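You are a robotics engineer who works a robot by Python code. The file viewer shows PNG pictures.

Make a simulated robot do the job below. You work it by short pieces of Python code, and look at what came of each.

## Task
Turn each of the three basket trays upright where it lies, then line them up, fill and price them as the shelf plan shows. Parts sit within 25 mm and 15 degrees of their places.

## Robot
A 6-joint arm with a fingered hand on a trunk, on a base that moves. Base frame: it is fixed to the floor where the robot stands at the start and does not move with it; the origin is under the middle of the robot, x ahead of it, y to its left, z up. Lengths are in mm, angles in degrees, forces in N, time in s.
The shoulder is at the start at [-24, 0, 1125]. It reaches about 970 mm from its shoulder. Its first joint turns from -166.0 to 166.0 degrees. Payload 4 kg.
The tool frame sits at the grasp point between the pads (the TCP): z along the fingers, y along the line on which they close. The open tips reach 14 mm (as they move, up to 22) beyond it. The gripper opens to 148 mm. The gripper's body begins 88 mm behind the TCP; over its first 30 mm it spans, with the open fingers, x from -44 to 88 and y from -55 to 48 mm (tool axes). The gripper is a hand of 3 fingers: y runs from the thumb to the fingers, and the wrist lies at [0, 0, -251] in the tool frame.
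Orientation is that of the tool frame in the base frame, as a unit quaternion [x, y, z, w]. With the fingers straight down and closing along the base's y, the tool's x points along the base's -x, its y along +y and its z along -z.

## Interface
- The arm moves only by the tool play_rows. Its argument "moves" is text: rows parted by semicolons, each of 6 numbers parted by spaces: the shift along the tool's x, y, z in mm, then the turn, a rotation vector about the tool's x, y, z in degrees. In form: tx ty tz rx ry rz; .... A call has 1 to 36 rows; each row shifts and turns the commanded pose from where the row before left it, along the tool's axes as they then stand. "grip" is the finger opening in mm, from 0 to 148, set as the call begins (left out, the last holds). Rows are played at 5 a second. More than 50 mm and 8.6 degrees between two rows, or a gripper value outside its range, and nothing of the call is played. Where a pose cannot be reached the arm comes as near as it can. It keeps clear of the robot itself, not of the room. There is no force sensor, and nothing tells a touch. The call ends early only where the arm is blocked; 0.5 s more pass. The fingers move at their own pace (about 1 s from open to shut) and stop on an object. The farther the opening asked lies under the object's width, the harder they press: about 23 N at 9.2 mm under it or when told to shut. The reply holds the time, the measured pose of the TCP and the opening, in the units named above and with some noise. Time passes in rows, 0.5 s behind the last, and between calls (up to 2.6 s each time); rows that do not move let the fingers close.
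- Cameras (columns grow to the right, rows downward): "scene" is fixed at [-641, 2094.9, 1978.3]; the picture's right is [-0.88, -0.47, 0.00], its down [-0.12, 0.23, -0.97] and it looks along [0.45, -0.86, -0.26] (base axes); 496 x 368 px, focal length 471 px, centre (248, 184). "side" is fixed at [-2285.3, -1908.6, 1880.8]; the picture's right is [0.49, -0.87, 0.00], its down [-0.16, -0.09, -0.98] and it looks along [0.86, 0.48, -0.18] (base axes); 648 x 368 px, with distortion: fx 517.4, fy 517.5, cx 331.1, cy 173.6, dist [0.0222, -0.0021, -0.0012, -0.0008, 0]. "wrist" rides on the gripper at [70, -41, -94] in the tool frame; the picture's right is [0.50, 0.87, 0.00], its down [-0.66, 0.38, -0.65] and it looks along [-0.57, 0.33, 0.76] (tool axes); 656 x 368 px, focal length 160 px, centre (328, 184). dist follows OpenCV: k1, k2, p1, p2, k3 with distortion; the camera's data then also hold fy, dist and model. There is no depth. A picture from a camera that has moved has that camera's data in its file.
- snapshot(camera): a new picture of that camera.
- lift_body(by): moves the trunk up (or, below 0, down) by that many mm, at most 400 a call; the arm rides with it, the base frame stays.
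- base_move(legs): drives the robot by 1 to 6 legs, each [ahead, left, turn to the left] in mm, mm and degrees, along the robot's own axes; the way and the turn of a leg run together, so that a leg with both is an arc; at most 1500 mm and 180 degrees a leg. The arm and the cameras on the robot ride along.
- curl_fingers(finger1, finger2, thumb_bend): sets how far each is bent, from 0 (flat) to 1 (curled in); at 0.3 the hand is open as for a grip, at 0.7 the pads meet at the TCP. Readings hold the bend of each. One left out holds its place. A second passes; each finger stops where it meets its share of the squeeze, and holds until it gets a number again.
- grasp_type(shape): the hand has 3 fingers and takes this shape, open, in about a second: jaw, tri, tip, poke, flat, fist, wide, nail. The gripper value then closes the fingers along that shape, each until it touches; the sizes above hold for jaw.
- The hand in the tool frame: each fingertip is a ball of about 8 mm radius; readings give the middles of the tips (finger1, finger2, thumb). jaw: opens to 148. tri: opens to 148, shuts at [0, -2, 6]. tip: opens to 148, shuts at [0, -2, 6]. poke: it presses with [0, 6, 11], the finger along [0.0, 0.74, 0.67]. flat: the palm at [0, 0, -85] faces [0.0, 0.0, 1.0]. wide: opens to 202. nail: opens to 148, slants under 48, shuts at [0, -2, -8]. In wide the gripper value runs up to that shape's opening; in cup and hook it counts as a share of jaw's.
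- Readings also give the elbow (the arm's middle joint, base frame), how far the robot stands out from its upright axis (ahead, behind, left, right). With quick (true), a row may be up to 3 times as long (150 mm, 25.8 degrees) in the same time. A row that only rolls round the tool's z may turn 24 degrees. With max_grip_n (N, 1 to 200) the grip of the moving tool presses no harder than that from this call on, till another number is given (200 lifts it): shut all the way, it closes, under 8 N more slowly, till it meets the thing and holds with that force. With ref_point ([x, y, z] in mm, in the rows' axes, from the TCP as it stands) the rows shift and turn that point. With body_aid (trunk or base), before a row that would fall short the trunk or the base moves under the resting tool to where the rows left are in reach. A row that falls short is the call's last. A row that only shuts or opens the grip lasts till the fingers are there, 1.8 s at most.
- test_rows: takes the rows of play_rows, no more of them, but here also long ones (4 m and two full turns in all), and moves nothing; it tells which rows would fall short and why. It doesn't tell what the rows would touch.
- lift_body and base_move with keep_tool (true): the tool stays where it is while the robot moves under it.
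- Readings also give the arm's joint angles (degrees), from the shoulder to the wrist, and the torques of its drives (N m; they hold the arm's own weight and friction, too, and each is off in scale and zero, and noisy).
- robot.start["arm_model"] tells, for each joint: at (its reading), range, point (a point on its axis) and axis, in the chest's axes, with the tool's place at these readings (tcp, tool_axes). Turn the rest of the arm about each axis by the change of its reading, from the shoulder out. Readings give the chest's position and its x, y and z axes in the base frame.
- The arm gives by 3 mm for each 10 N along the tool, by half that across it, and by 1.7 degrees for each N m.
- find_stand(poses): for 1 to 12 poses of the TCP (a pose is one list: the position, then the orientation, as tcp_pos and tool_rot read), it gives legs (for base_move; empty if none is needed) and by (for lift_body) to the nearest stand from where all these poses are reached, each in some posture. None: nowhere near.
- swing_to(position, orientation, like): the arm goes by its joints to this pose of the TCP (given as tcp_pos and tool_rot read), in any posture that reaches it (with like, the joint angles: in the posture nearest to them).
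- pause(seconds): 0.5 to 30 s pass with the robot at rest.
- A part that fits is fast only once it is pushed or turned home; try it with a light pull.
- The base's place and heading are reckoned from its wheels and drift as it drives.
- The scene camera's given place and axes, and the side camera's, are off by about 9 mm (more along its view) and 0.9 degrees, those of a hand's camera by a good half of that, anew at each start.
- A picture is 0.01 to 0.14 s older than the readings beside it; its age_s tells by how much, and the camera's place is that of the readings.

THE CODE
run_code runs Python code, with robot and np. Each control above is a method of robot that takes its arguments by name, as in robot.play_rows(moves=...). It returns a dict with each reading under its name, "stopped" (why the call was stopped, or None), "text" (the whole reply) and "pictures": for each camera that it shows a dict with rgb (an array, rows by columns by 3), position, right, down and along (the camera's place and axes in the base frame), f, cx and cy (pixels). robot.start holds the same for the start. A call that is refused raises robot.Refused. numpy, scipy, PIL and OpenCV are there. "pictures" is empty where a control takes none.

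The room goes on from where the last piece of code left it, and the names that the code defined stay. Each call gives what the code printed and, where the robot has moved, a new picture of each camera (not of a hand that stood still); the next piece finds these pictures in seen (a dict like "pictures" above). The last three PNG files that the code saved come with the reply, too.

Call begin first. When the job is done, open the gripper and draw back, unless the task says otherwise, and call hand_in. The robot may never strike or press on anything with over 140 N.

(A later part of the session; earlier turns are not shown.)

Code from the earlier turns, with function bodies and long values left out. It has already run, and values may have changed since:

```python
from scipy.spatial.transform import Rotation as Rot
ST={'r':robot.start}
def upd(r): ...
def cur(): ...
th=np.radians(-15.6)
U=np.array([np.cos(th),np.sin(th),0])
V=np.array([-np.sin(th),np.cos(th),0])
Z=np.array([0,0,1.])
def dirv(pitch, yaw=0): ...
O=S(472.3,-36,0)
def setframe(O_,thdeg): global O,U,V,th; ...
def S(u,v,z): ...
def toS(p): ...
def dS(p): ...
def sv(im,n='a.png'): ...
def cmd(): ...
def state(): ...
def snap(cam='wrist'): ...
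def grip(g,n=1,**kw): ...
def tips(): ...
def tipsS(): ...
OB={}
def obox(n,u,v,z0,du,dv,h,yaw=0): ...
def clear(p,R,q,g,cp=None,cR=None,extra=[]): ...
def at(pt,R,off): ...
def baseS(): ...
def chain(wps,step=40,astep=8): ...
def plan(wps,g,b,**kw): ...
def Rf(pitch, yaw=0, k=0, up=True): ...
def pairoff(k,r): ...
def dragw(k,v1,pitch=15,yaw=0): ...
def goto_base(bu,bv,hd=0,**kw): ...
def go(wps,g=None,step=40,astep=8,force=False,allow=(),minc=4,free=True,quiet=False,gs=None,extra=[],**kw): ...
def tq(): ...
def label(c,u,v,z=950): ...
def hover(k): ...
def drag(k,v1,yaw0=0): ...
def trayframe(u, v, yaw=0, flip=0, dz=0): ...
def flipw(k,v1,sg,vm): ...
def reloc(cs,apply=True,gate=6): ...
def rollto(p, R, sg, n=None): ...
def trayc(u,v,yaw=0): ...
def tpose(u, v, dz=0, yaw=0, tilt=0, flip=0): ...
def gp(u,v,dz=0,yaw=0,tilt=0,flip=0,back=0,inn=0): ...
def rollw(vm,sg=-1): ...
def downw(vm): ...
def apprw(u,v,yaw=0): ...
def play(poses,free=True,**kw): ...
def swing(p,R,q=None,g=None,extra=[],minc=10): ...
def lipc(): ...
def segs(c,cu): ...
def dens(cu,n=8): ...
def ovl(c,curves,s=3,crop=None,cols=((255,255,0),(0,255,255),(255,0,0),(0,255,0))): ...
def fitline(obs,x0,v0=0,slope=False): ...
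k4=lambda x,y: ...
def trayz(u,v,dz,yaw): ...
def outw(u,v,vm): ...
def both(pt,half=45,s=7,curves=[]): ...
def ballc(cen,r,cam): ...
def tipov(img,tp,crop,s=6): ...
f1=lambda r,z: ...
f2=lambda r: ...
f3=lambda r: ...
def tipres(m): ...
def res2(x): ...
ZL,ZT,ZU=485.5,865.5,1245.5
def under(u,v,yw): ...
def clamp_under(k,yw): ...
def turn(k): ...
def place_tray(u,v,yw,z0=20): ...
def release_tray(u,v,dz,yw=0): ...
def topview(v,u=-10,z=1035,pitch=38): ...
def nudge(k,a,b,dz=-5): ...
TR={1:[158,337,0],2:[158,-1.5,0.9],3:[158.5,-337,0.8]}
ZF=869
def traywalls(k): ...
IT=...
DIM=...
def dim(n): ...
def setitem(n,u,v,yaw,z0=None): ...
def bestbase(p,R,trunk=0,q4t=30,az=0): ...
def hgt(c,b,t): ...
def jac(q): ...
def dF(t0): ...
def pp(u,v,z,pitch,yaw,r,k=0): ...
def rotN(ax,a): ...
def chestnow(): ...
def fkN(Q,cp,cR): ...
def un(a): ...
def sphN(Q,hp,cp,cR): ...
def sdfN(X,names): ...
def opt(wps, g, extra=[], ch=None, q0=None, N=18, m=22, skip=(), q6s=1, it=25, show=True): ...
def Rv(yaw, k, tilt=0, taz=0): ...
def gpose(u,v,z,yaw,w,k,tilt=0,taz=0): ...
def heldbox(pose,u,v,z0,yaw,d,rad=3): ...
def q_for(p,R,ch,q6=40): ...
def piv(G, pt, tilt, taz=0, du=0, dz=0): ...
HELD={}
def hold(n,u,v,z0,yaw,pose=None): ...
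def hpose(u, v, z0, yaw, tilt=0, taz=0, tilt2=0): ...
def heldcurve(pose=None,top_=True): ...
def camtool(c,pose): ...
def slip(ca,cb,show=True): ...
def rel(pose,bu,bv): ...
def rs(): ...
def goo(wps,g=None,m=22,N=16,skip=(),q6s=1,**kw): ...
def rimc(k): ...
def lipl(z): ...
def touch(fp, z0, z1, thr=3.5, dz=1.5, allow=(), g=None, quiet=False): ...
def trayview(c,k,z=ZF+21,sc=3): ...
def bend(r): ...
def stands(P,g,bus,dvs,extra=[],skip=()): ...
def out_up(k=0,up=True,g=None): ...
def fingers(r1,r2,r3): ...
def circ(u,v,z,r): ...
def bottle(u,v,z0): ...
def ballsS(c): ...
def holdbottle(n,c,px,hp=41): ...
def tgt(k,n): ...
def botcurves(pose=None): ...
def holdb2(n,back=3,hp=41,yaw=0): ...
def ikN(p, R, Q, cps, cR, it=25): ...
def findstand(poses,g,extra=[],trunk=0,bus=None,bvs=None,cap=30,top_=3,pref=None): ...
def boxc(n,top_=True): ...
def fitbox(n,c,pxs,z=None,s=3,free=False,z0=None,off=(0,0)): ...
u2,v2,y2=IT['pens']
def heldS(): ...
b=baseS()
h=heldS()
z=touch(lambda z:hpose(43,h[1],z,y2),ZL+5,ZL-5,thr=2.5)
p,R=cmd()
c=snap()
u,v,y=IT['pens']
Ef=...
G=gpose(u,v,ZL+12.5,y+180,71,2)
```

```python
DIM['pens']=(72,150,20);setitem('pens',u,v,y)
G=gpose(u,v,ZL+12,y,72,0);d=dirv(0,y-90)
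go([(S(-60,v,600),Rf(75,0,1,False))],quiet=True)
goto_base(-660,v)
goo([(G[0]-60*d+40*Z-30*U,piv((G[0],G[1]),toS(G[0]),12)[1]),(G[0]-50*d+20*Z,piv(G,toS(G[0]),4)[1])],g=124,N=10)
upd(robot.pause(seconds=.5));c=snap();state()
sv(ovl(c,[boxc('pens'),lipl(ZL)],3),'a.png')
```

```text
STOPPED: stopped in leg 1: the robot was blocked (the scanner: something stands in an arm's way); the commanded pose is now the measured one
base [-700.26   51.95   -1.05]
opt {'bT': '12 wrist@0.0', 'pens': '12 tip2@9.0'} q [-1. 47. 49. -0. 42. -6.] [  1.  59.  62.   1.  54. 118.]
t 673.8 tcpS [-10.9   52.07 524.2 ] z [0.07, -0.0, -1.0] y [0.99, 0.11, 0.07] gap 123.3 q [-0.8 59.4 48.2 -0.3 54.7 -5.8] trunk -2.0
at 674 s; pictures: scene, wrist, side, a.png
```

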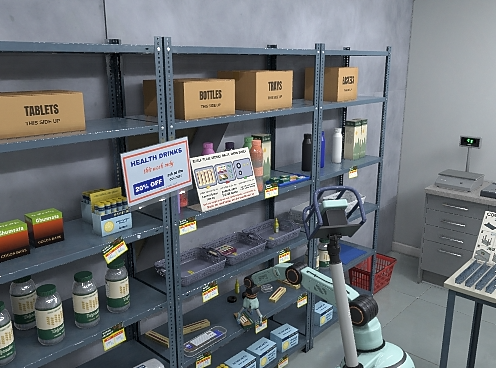

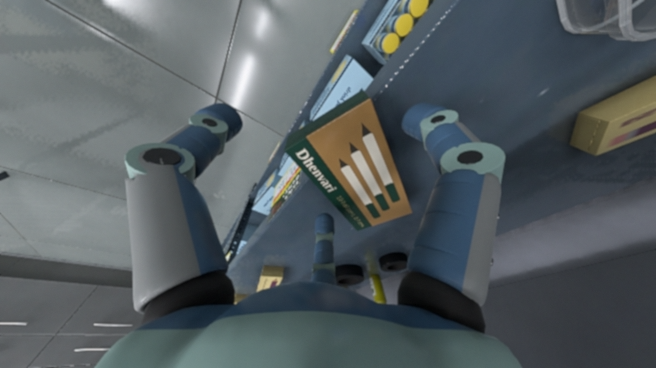

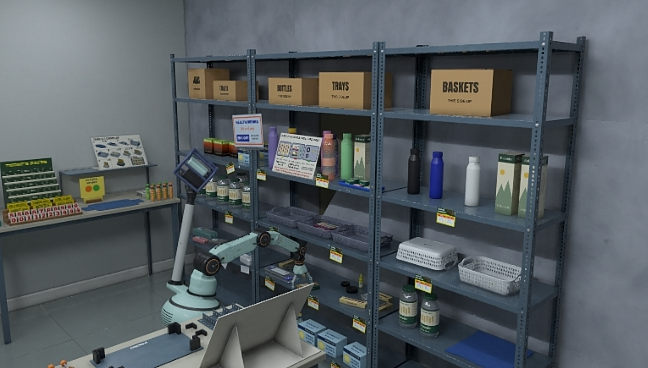

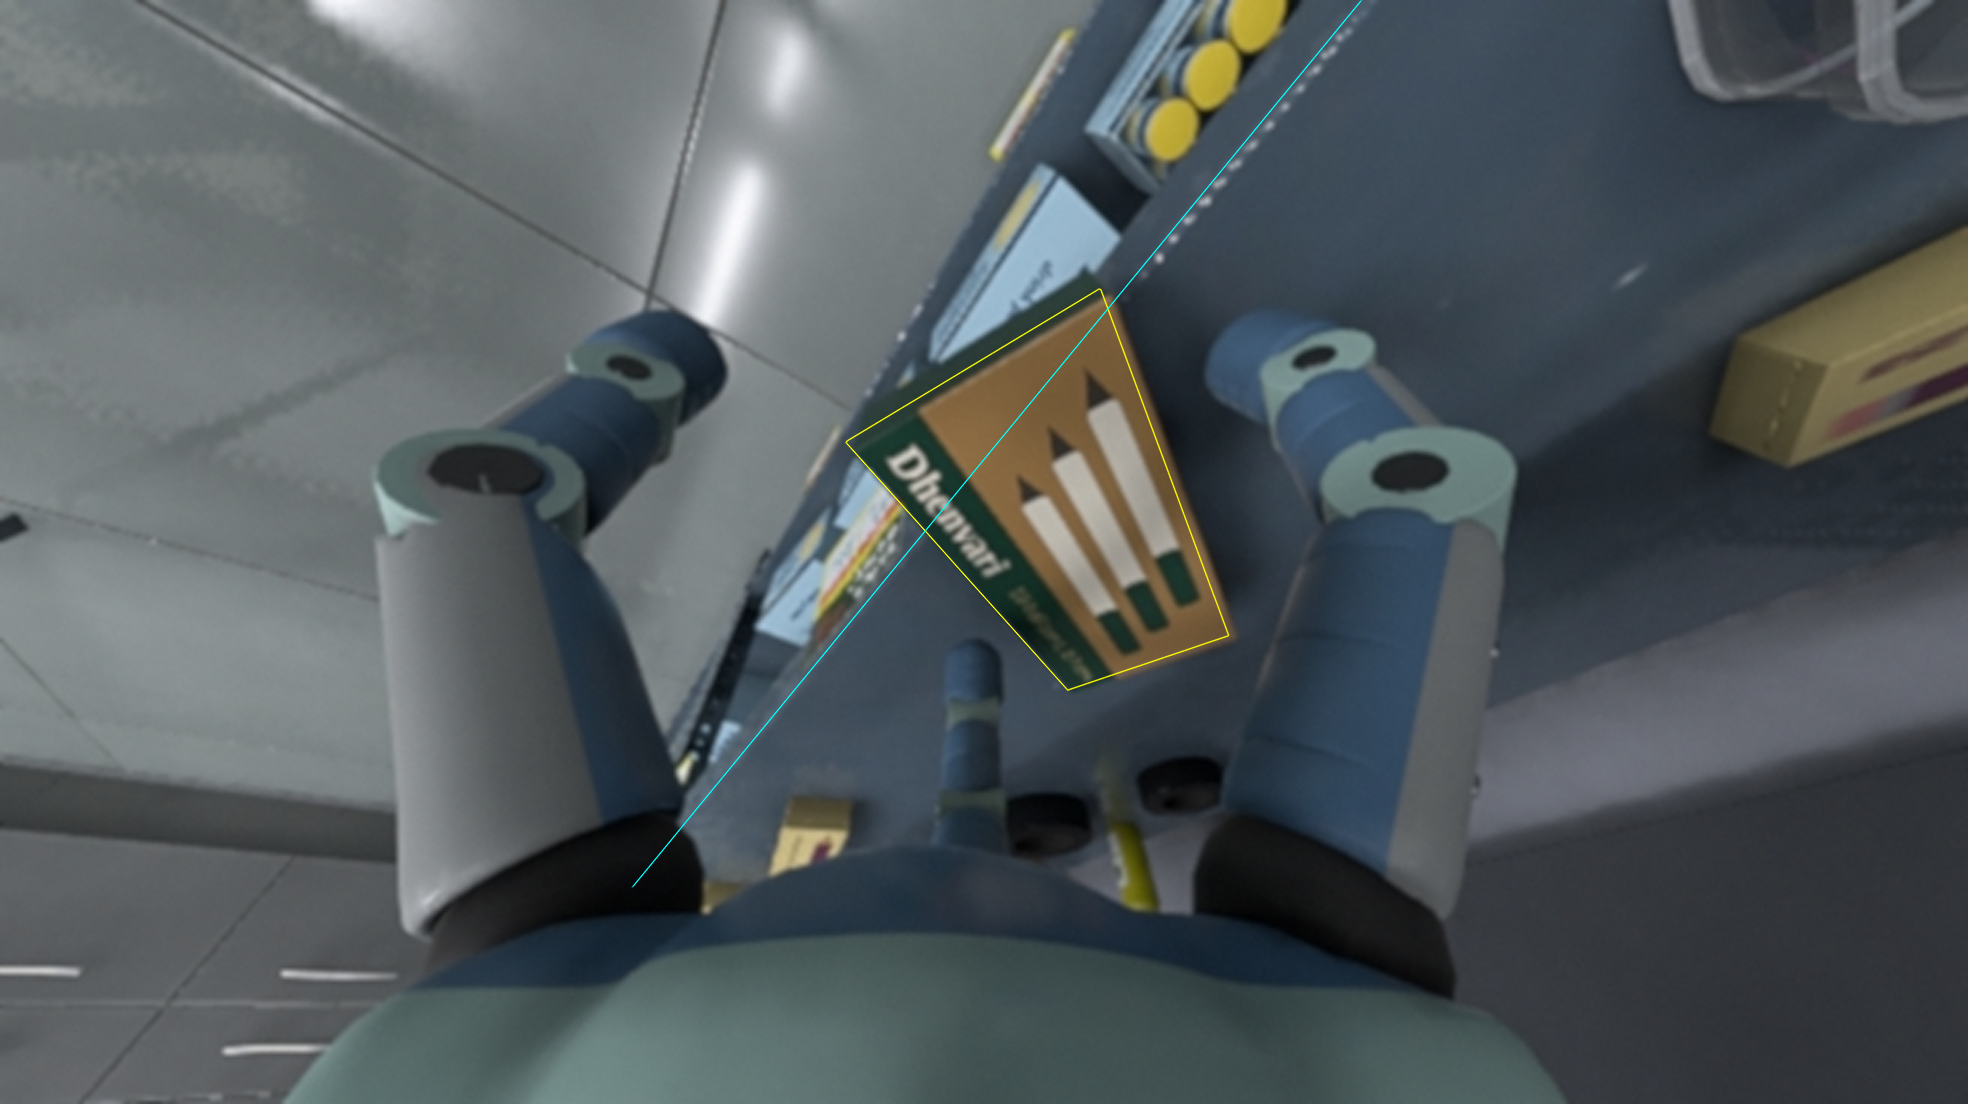

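```python
_gb=goto_base
def goto_base(bu,bv,hd=0,minc=12,allow=(),**kw):
    b=baseS();d=(bu-b[0])*U+(bv-b[1])*V;p,R=cur();cp,cR=chestnow();q=np.array(ST['r']['joint angles']);best={}
    if not kw.get('keep_tool'):
        for t in np.linspace(0,1,int(np.linalg.norm(d)/12)+2):
            for n,x in clear(p+d*t,R,q,rs(),cp+d*t,cR,HELD.get('ex',[])).items():
                if x[0]<minc and n not in allow and (n not in best or x[0]<best[n][0]): best[n]=(round(x[0],1),x[1],round(t,2))
        if best: raise RuntimeError('base sweep %s'%best)
    r=_gb(bu,bv,hd,**kw)
    if r['stopped']: raise RuntimeError(r['stopped'])
    return r
fitbox('pens',c,[(1108,296),(1238,638),(1072,694),(850,446)]);u,v,y=IT['pens']
goto_base(-662,v,keep_tool=True);state()
G=gpose(u,v,ZL+12.5,y,72,0);d=dirv(0,y-90)
go([(G[0]-40*d+6*Z,G[1]),G],step=10,allow=('bL',))
c=snap();print(tipsS());sv(ovl(c,[boxc('pens')],2),'a.png')
```

```text
pens [ 44.8  43.5  66.4  72.  150. ] res 1.9
base [-659.74   41.25   -0.75]
t 675.1 tcpS [ -7.98  51.08 523.3 ] z [0.07, 0.0, -1.0] y [0.99, 0.1, 0.07] gap 123.3 q [-1.6 52.1 64.2 -0.6 45.8 -4.8] trunk -2.0
chk n=7 err 0.0 dq 7 q4 28..64 q5 -1..0 q6 46..68 q7 -7..-5 {'bL': '4 tip1@6', 'bT': '14 fore@5', 'pens': '6 tip3@6'}
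[[ 64.66  94.42 497.06]
 [ 78.67 -26.77 496.82]
 [-32.85  21.82 497.02]]
at 677 s; pictures: scene, wrist, side, a.png
```

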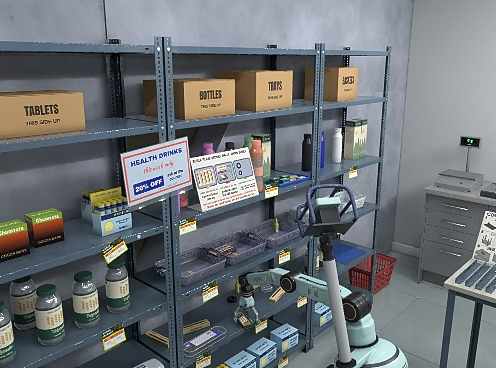

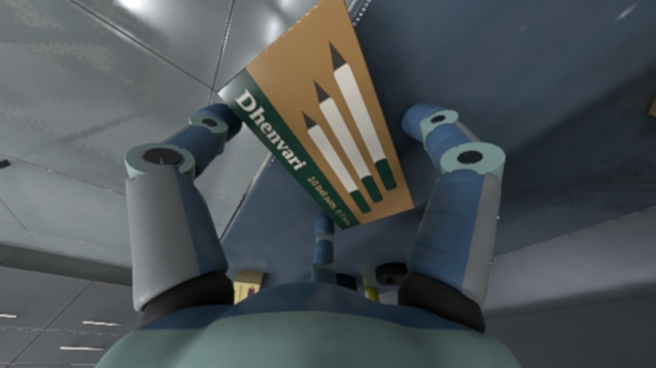

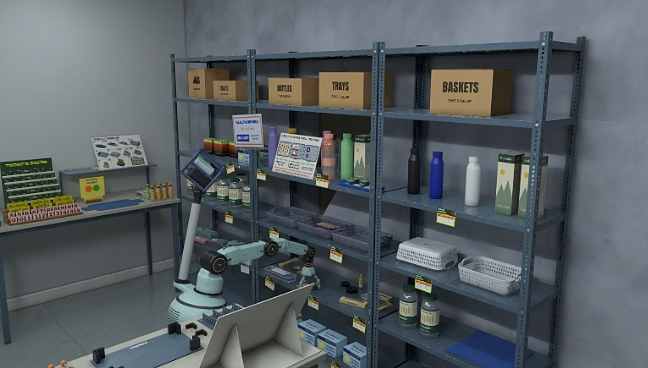

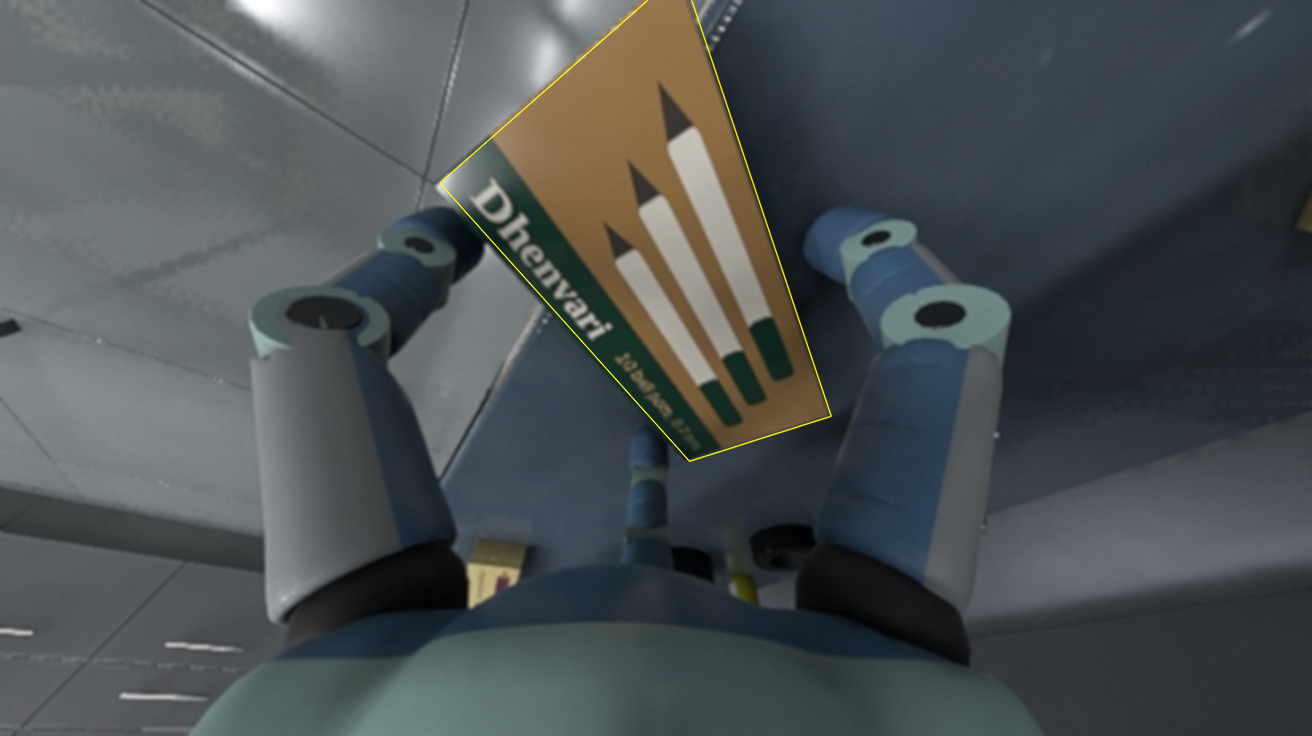

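```python
c0_=c
r=grip(80,3,max_grip_n=12);upd(robot.pause(seconds=.5));print(ST['r']['finger_gap'],tips(),tipsS())
hold('pens',u,v,ZL,y);ca=snap();s1=slip(c0_,ca)
def applyslip(s_):
    d=dim(HELD['n']);M=HELD['M'];o=HELD['c']+M[:,2]*d[2]+M@s_[:3];M=M@Rot.from_rotvec(np.radians(s_[3:])).as_matrix();HELD['M']=M;HELD['c']=o-M[:,2]*d[2]
    HELD['ex']=heldbox(hpose(0,0,0,0),0,0,0,0,d)
applyslip(s1*[1,1,0,0,0,1])
go([hpose(u-4,v,ZL+4,y),hpose(u-25,v,ZL+10,y,2)],step=8,extra=HELD['ex'],allow=('bL',))
upd(robot.pause(seconds=1.5));cb=snap();s2=slip(ca,cb);upd(robot.pause(seconds=2));cc=snap();slip(cb,cc);print(tips())
```

```text
91.4 [[ 49.5  27.1   6.1]
 [-43.7  19.6   5.9]
 [  0.1 -54.9   7.2]] [[ 58.18  82.37 497.42]
 [ 61.27 -11.08 497.32]
 [-17.7   24.01 495.96]]
slip n 70 shift [-0.56  2.26  0.28] turn [-0.16 -0.26 -0.23]
chk n=4 err 0.0 dq 8 q4 30..51 q5 0..0 q6 54..66 q7 -8..-8 {'bL': '4 held@0', 'bT': '12 fore@2'}
slip n 67 shift [ 0.42  0.26 -0.07] turn [0.07 0.26 0.15]
slip n 69 shift [0.15 0.35 0.01] turn [-0.01 -0.11  0.18]
[[ 49.5  27.1   6.1]
 [-43.3  20.    5.8]
 [  0.1 -54.9   7.2]]
at 684 s; pictures: scene, wrist, side
```

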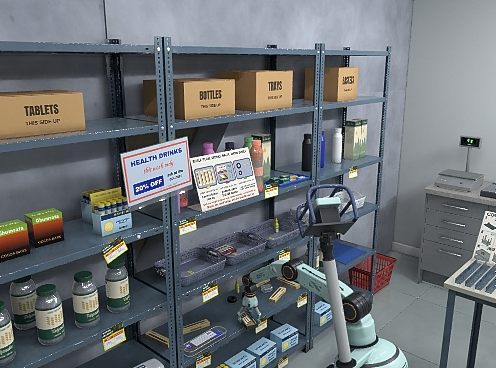

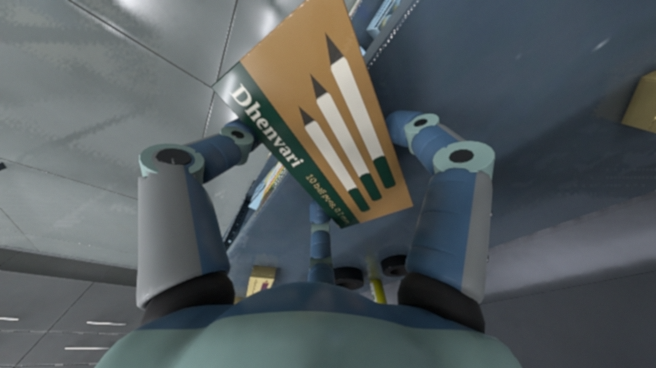

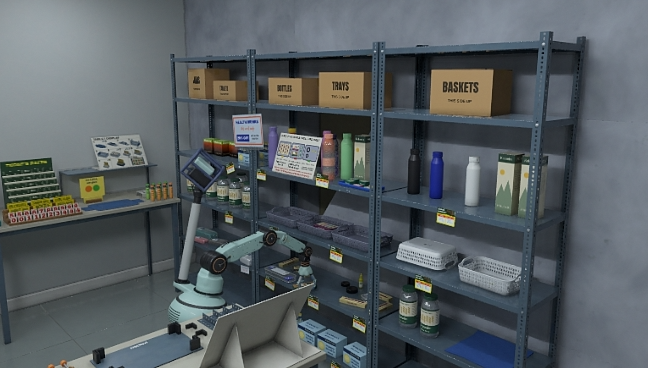

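```python
B=(-530,47)
P1=rel(hpose(-40,47,1000,0,40),*B)
go([hpose(-120,44,ZL+70,y,8),hpose(-170,44,760,30,15),P1],extra=HELD['ex'],step=35)
goto_base(*B);upd(robot.pause(seconds=.5));c=snap();slip(cc,c);state()
sv(ovl(c,[rimc(2),boxc('pastel'),rimc(3),lipl(ZT)],3),'a.png')
```

```text
chk n=19 err 0.0 dq 15 q4 51..116 q5 -1..4 q6 24..54 q7 -9..60 {}
base [-525.32   48.69   -0.75]
slip n 67 shift [0.11 0.24 0.76] turn [-0.99  0.13  0.14]
t 690.0 tcpS [ -63.18   45.87 1005.6 ] z [0.64, -0.0, -0.76] y [0.39, -0.86, 0.33] gap 90.6 q [ -0.9 -24.4 111.5  -0.4  38.8  59.9] trunk -2.0
at 690 s; pictures: scene, wrist, side, a.png
```

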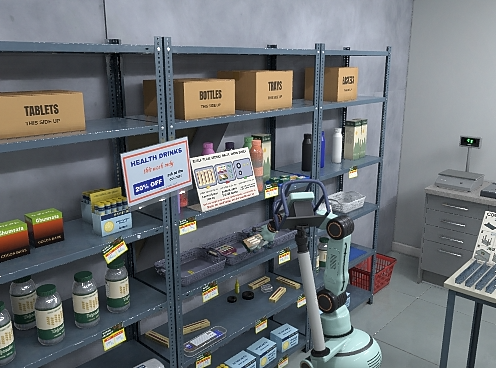

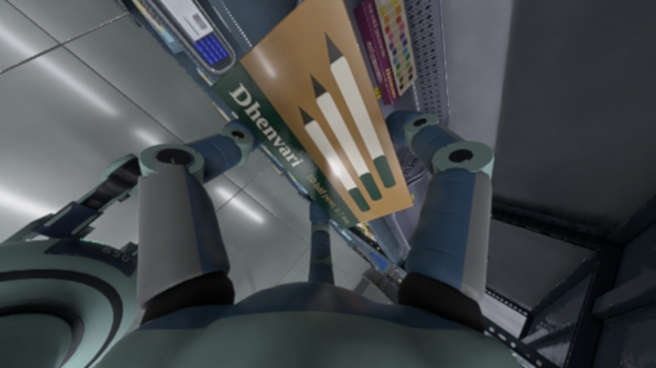

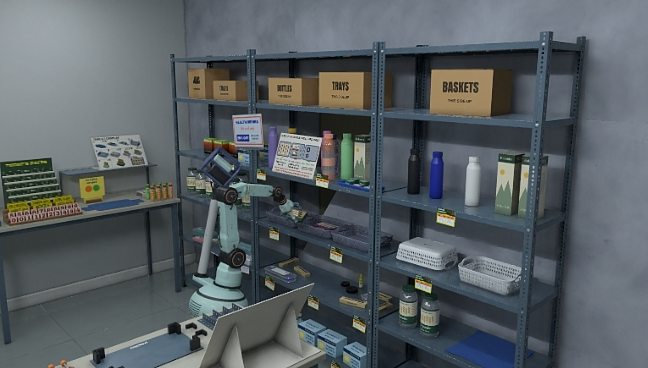

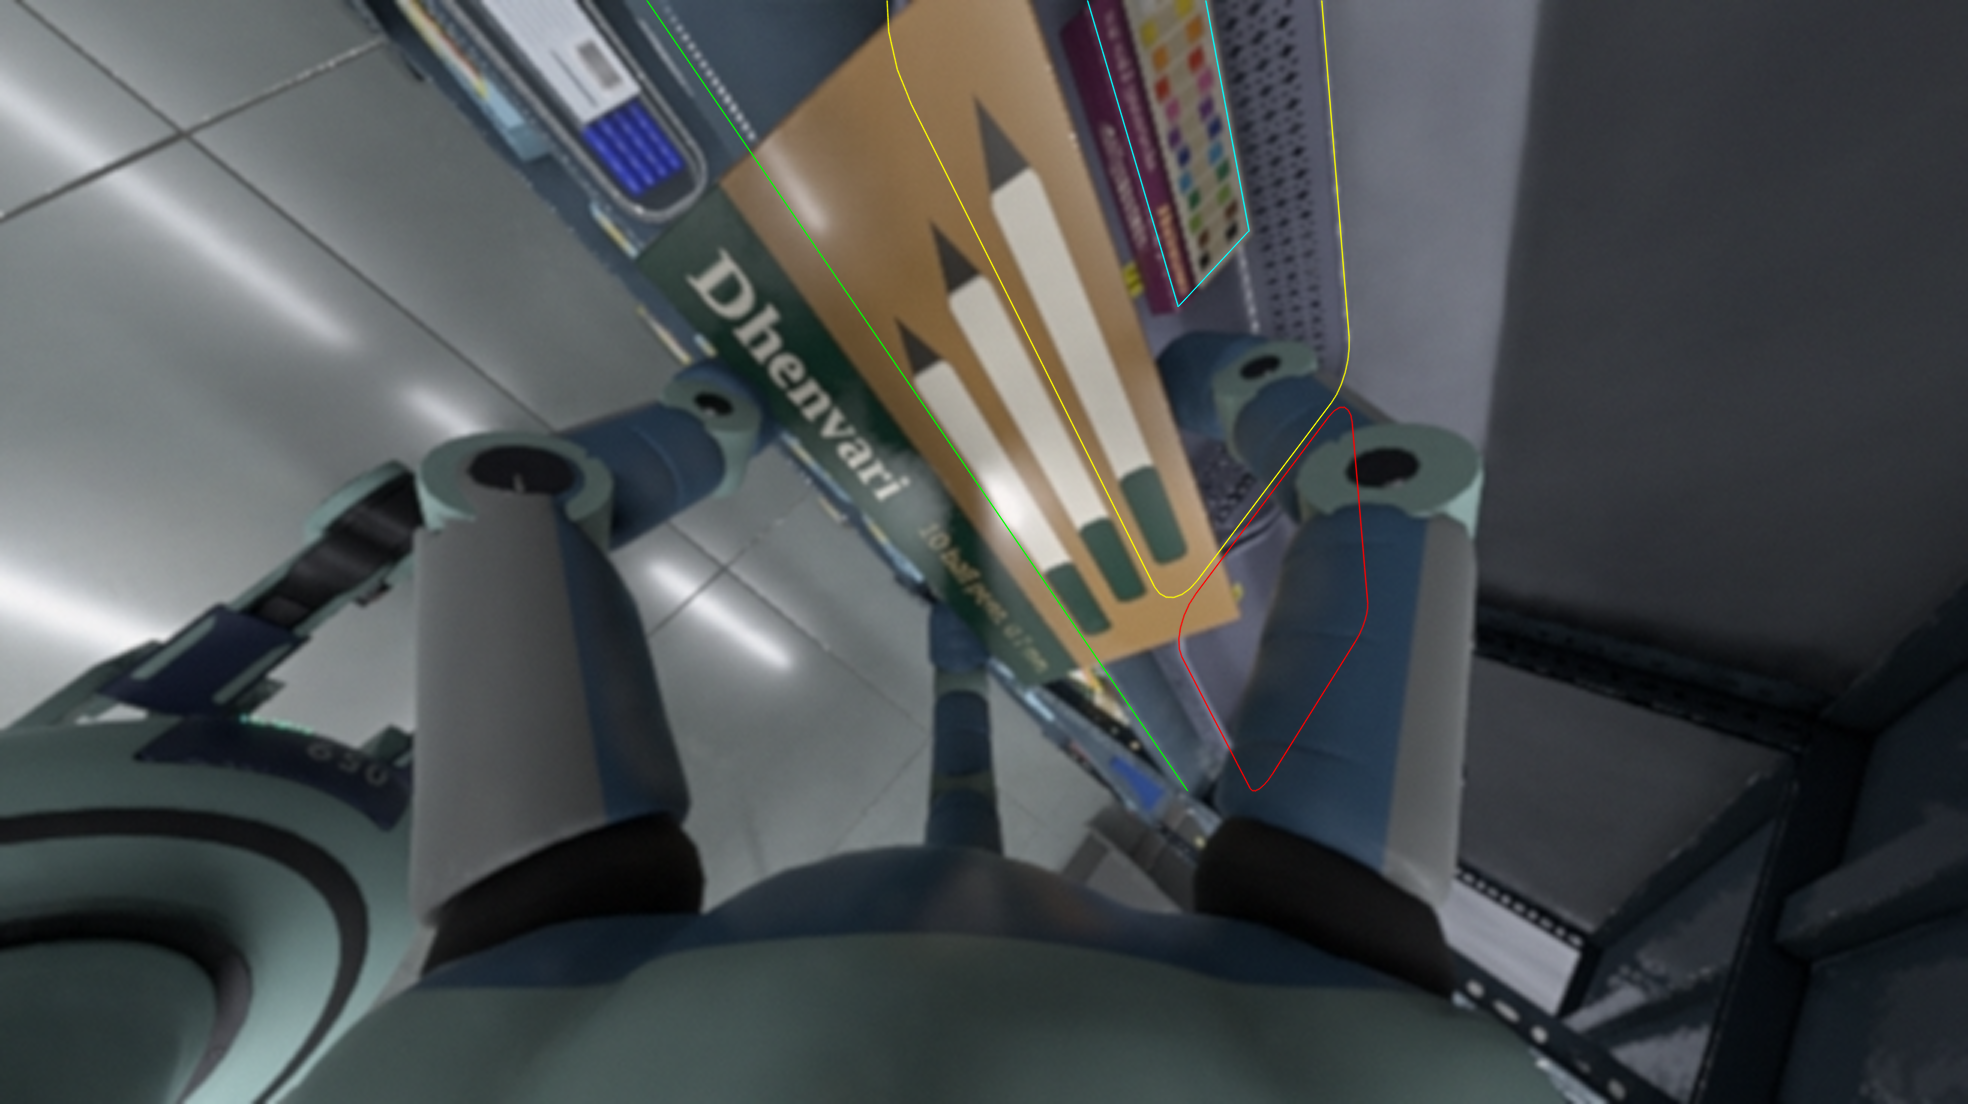

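```python
goo([hpose(125,47,970,0,42),hpose(125,47,925,0,25),hpose(110,48,ZF+13,0.9,2)],step=20,astep=4,N=18)
upd(robot.pause(seconds=.5));c=snap();slip(cc,c);state();print(tipsS())
sv(ovl(c,[rimc(2),boxc('pastel'),heldcurve()],3),'a.png')
```

```text
opt {'bT': '15 held@17.0', 'bU': '13 fore@16.0', 't2F0': '11 f3.2@17.0', 't2F1': '10 f3.1@17.0', 't2F2': '12 f3.1@17.0', 'pastel': '12 tip1@16.5'} q [ -1. -25.  46.  -0.  39.  59.] [ -0.  28. 112.   1.  89.  60.]
slip n 64 shift [-0.21 -0.09 -0.68] turn [ 0.22  0.75 -0.25]
t 695.2 tcpS [ 96.08  49.41 898.5 ] z [0.04, 0.0, -1.0] y [0.52, -0.86, 0.02] gap 90.2 q [-1.1 28.5 46.  -0.2 89.2 59.1] trunk -2.0
[[152.92  51.66 894.34]
 [ 69.64  12.67 890.77]
 [ 67.43  96.66 890.76]]
at 695 s; pictures: scene, wrist, side, a.png
```

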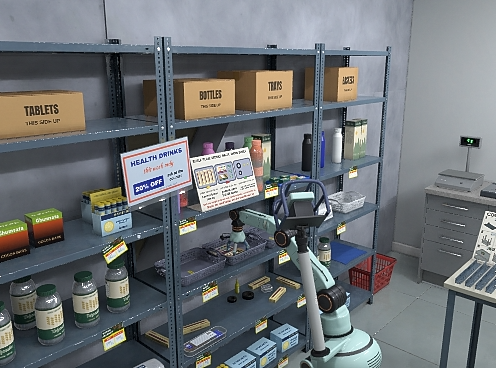

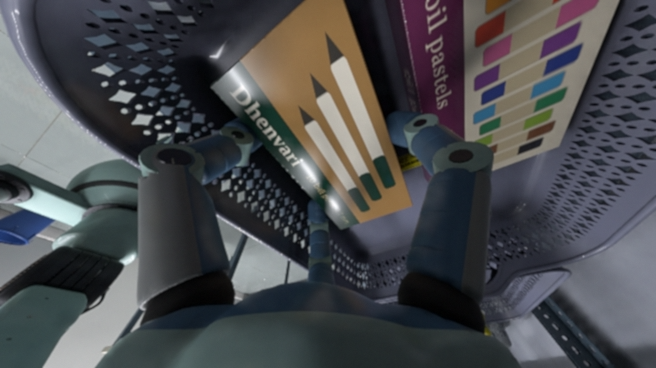

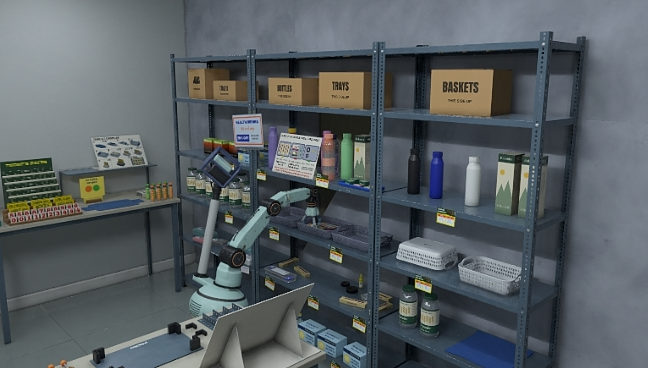

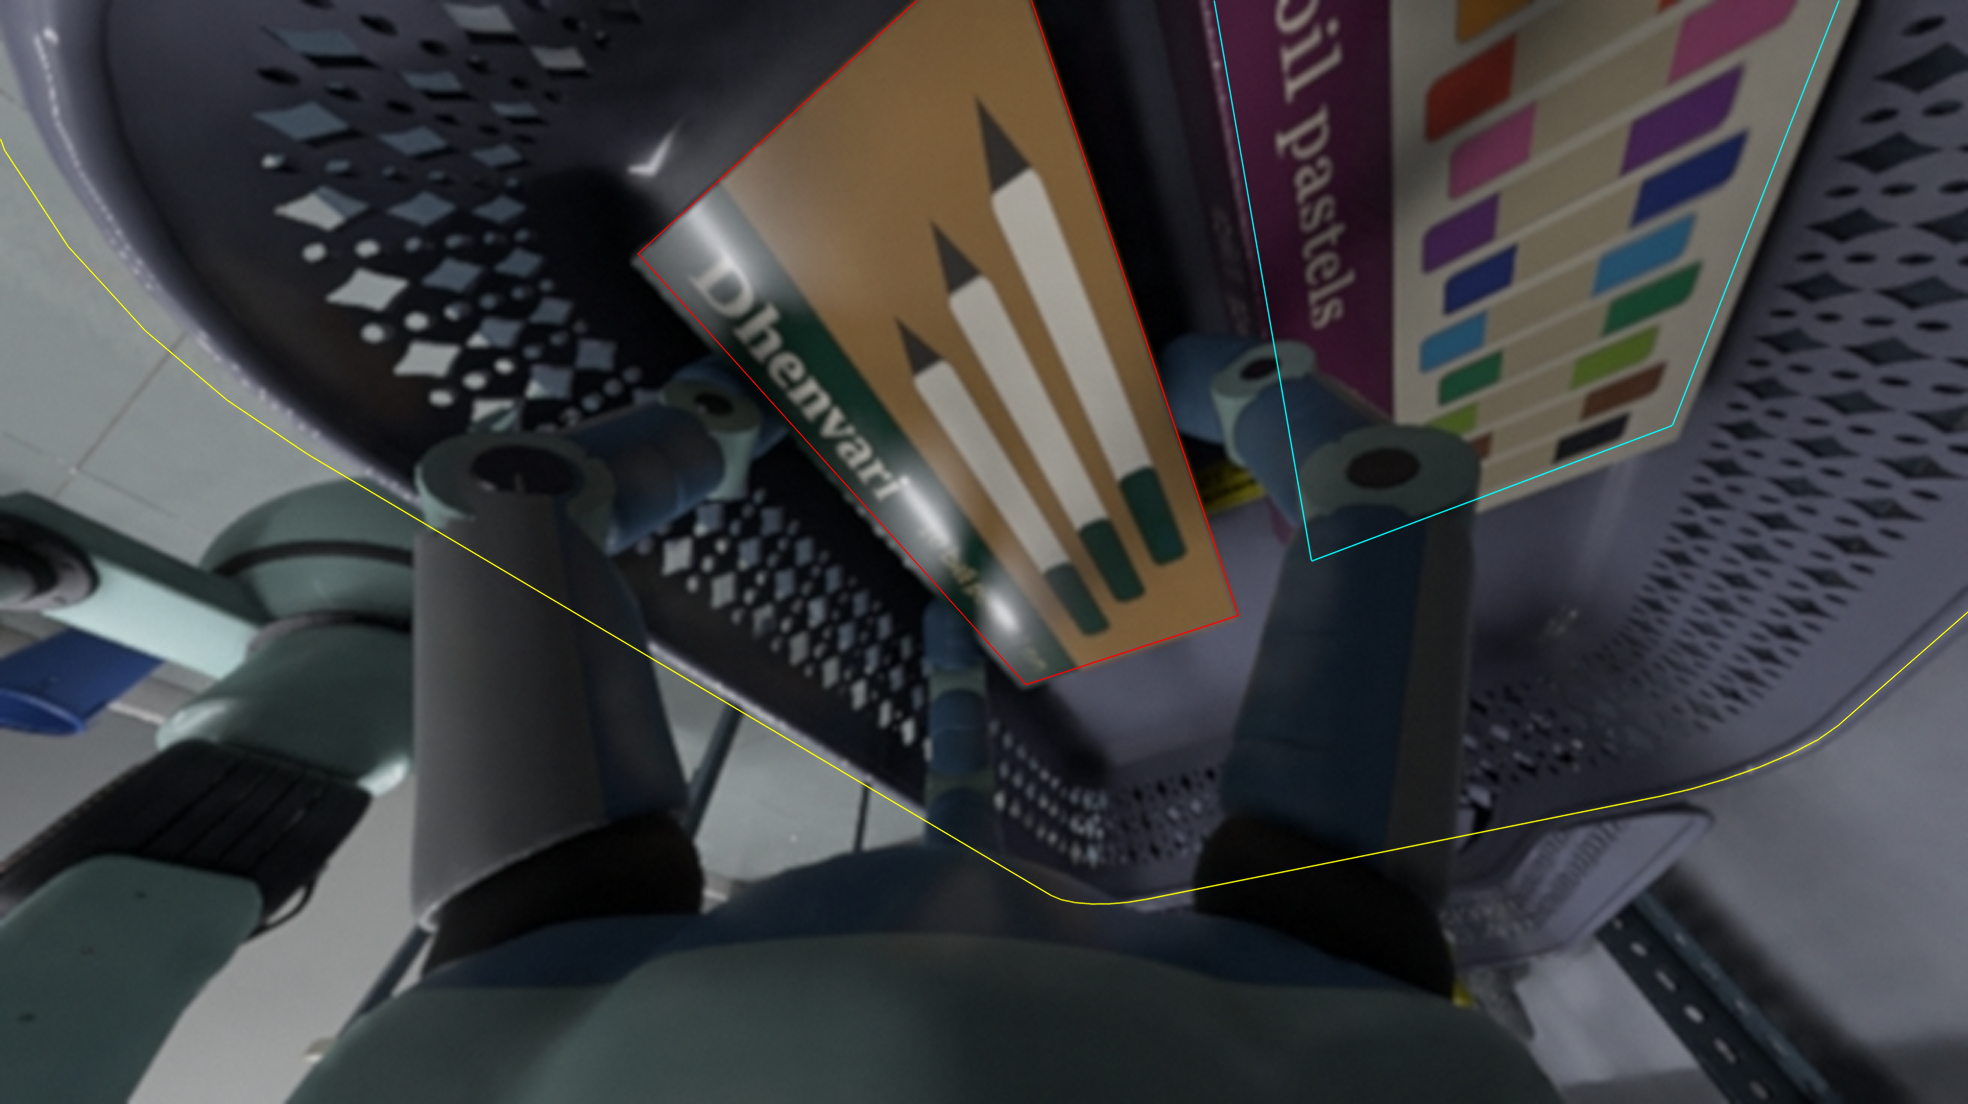

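```python
AL=('pastel','t2F0','t2F1','t2F2')
z=touch(lambda z:hpose(108.5,48,z,0.9,0),ZF+6,ZF-4,thr=2.5,allow=AL)
E=hpose(108.5,48,z+1.5,0.9,0);go([E],quiet=True,free=False,allow=AL+('bT',))
grip(106,2);print(tips());HELD.clear();setitem('pens',108.5,48,0.9,ZF+1.5)
go([(E[0]+14*Z+2*U,E[1])],step=7,allow=AL+('pens',))
def view(k,wps=[]):
    v=TR[k][1];goo(wps+[(S(30,v,1020),Rf(45,0,1,False))]);grip(148,2);upd(robot.pause(seconds=.5));c=snap();return c
c=view(2,[(S(135,48,925),Rf(65,0,0,True)),(S(110,30,975),Rf(48,0,0,True))]);sv(trayview(c,2),'a.png')
```

```text
touch [(873.5, -0.4), (872.0, -0.3), (870.5, 1.8), (869.0, 4.5)]
[[ 53.8  30.6   5.7]
 [-53.2  29.7   5.5]
 [  0.  -61.1   5.7]]
chk n=3 err 0.0 dq 2 q4 40..46 q5 -0..-0 q6 91..94 q7 59..59 {'bT': '13 tip3@0', 't2F0': '6 f3.2@0', 't2F1': '8 f3.1@0', 't2F2': '12 f3.1@0', 'pastel': '6 f1.2@0', 'pens': '-0 tip2@1'}
opt {'bU': '12 fore@1.0', 't2F0': '10 tip3@0.0', 't2F1': '10 f3.2@0.0', 't2F2': '13 f3.1@0.0', 'pastel': '10 tip1@0.0', 'pens': '1 tip3@0.5'} q [ -1. -12.  41.  -0.  35.  59.] [  8.  31.  99.  14.  94. 104.]
Traceback (most recent call last):
  File "code142", line 8, in <module>
    c=view(2,[(S(135,48,925),Rf(65,0,0,True)),(S(110,30,975),Rf(48,0,0,True))]);sv(trayview(c,2),'a.png')
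  File "code142", line 7, in view
    v=TR[k][1];goo(wps+[(S(30,v,1020),Rf(45,0,1,False))]);grip(148,2);upd(robot.pause(seconds=.5));c=snap();return c
               ~~~^^^^^^^^^^^^^^^^^^^^^^^^^^^^^^^^^^^^^^^
  File "code106", line 8, in goo
    return go(w,g=g,extra=ex,**kw)
  File "code32", line 13, in go
    if (not ok or bad) and not force: raise RuntimeError('path refused %s'%bad)
                                      ^^^^^^^^^^^^^^^^^^^^^^^^^^^^^^^^^^^^^^^^^
RuntimeError: path refused {'pens': (np.float64(3.144436688366568), 'tip3', 0)}
at 702 s; pictures: scene, wrist, side
```

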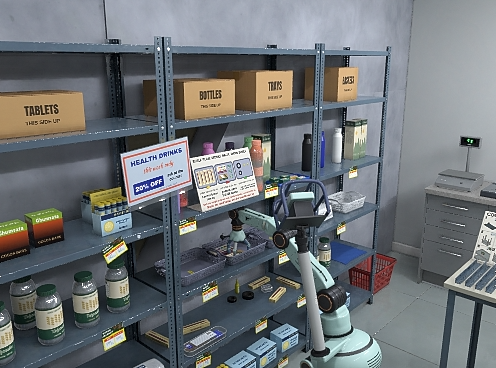

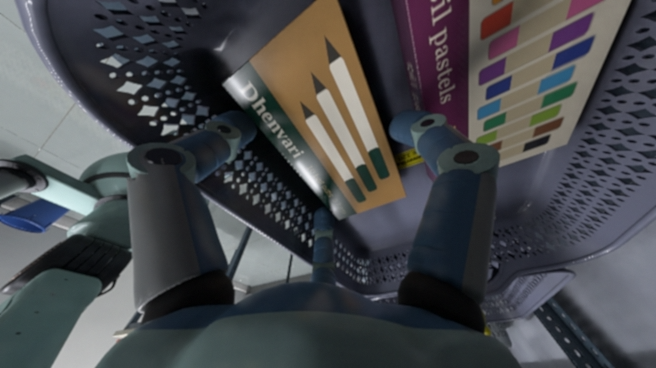

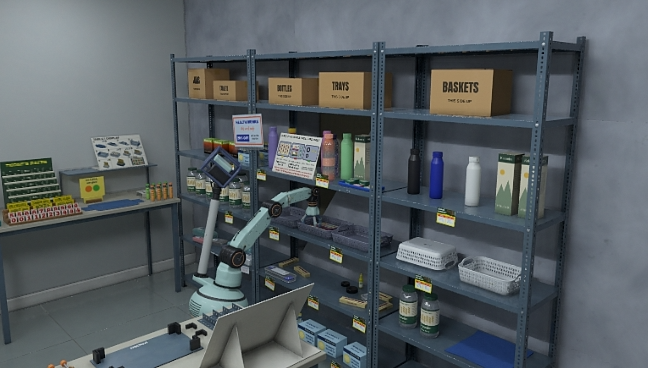

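```python
go([(E[0]+21*Z+2*U,E[1])],allow=('pens',))
c=view(2,[(S(135,48,925),Rf(65,0,0,True)),(S(110,30,975),Rf(48,0,0,True))]);sv(trayview(c,2),'a.png')
```

```text
chk n=1 err 0.0 dq 3 q4 38..41 q5 -0..-0 q6 94..96 q7 59..59 {'bU': '15 j6@0', 't2F0': '14 tip3@0', 't2F1': '10 f3.2@0', 't2F2': '14 f3.1@0', 'pastel': '13 tip1@0', 'pens': '7 tip2@0'}
opt {'bU': '13 fore@1.0', 't2F0': '13 tip3@0.0', 't2F1': '10 f3.2@0.0', 't2F2': '13 f3.1@0.0', 'pastel': '14 tip1@0.0', 'pens': '4 tip3@0.5'} q [ -1. -12.  39.  -1.  35.  59.] [  8.  31.  99.  14.  95. 104.]
at 708 s; pictures: scene, wrist, side, a.png
```

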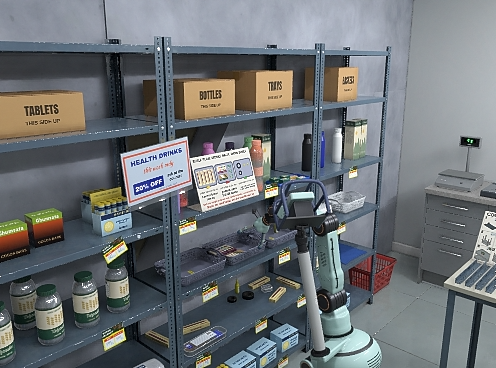

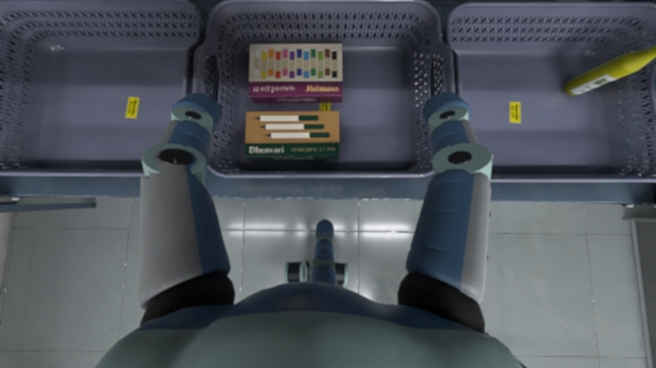

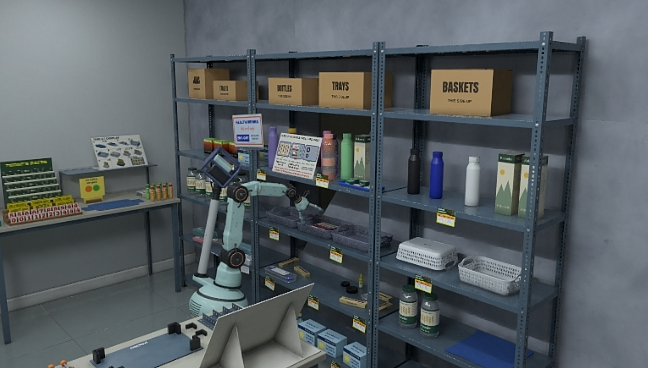

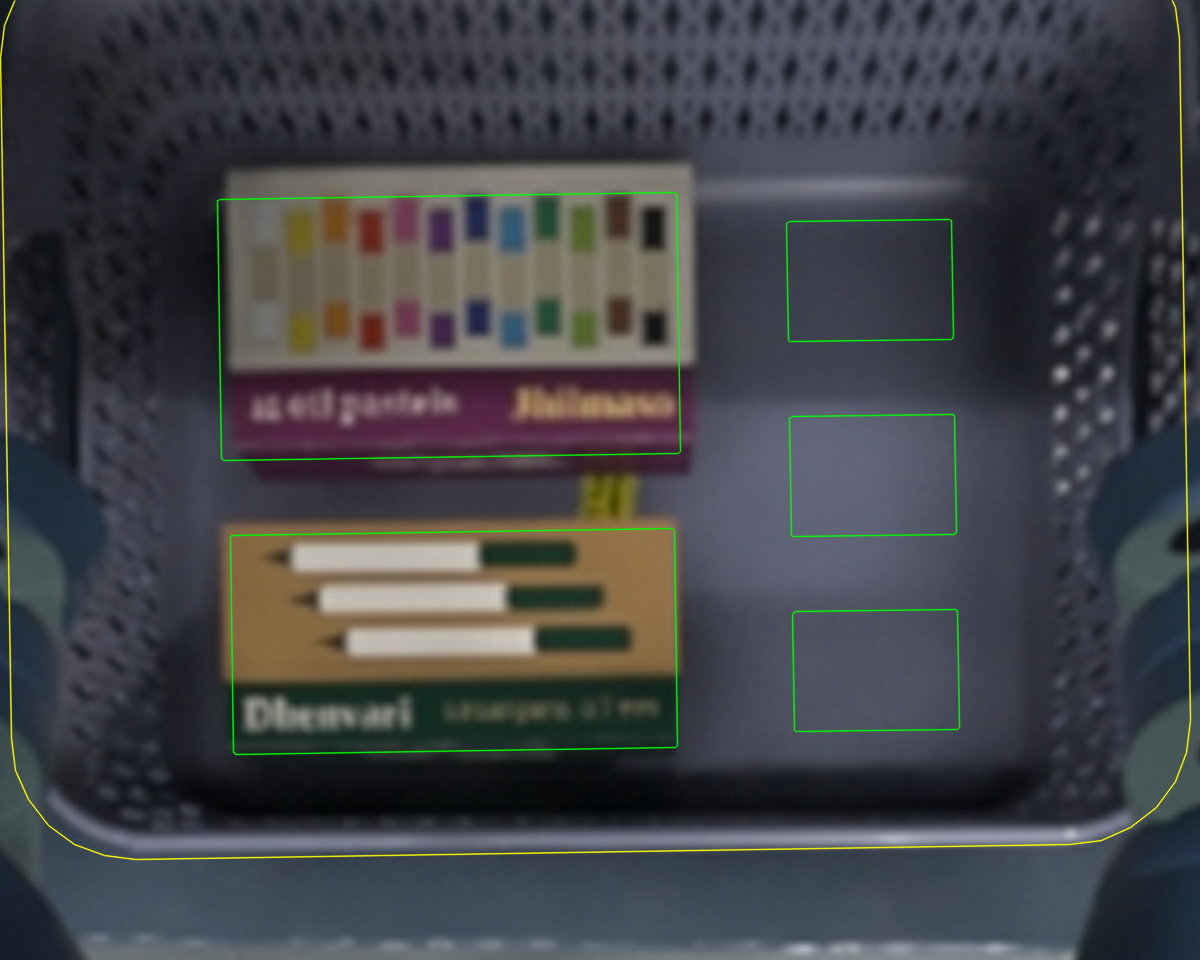

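```python
setframe(O-3*V,np.degrees(th));setitem('pens',108.5,51,0.9,ZF+1.5)
def tapeob(n,u,v,z0):
    D,h=dim(n)[0],dim(n)[2];IT[n]=[u,v,0]
    for i,a in enumerate((0,30,60)): obox(n if i==0 else n+'_%d'%i,u,v,z0,D*.79,D*.79,h,a)
def rmob(n):
    for k in [k for k in OB if k==n or k.startswith(n+'_')]: OB.pop(k)
DIM['tapeW']=(76,76,24);DIM['tapeS']=(58,58,19);tapeob('tapeW',235,-194,ZL);tapeob('tapeS',266,-90,ZL)
ps=[pp(266,-90,ZL+12,38,-22,42),pp(240,-80,ZL+45,38,-22,42)]
B=findstand(ps,[50,52,52])
print({k:x for k,x in clear(*ps[0],None,[50,50,50]).items() if x[0]<20})
out_up();goto_base(*B);fingers(55,54,54)
goo([(S(-120,B[1],800),Rf(60,0,0,True)),pp(0,-50,ZL+100,62,-8,42),pp(140,-60,ZL+70,48,-15,42),ps[1]],m=30)
upd(robot.pause(seconds=.5));c=snap();state()
def tapec(n): u,v,_=IT[n];d=dim(n);z0=OB[n][0][2]-d[2]/2;return [circ(u,v,z0+d[2],d[0]/2),circ(u,v,z0,d[0]/2)]
def bright(im,g=.6): return (255*(im/255.)**g).astype(np.uint8)
sv(bright(ovl(c,tapec('tapeS')+tapec('tapeW'),5,(200,50,480,280))),'a.png')
```

```text
[-585. -113.] score 9 [([-8, 77, 28, -65, 27, 140], 53), ([-9, 65, 50, -83, 25, 160], 17)]
[-570. -193.] score 7 [([-14, 78, 28, -67, 32, 145], 52), ([-16, 65, 48, -81, 31, 161], 17)]
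[-585.   47.] score 6 [([5, 75, 32, -56, 15, 126], 48), ([5, 63, 52, -90, 13, 162], 14)]
{'bL': (np.float64(0.8475235653557434), 'tip3'), 'tapeS': (np.float64(8.315801323228893), 'tip2'), 'tapeW_1': (np.float64(14.18688071292297), 'f2.2'), 'tapeW_2': (np.float64(11.861618161613293), 'f2.2'), 'tapeS_1': (np.float64(3.2414100820915497), 'tip3'), 'tapeS_2': (np.float64(11.626769542862963), 'tip3')}
opt {} q [ -1. -25.  99.  -1.  35.  61.] [  8. -12. 110.  14.  45. 104.]
base [-583.92 -115.33   -1.25]
opt {} q [-17. -24.  50. -88.  26.  60.] [ -1.  65. 111.  -1.  49. 167.]
t 721.5 tcpS [247.12 -86.4  550.1 ] z [0.73, -0.29, -0.62] y [-0.04, -0.92, 0.39] gap 80.8 q [-10.1  64.8  49.6 -83.   25.5 160.3] trunk -2.0
at 721 s; pictures: scene, wrist, side, a.png
```

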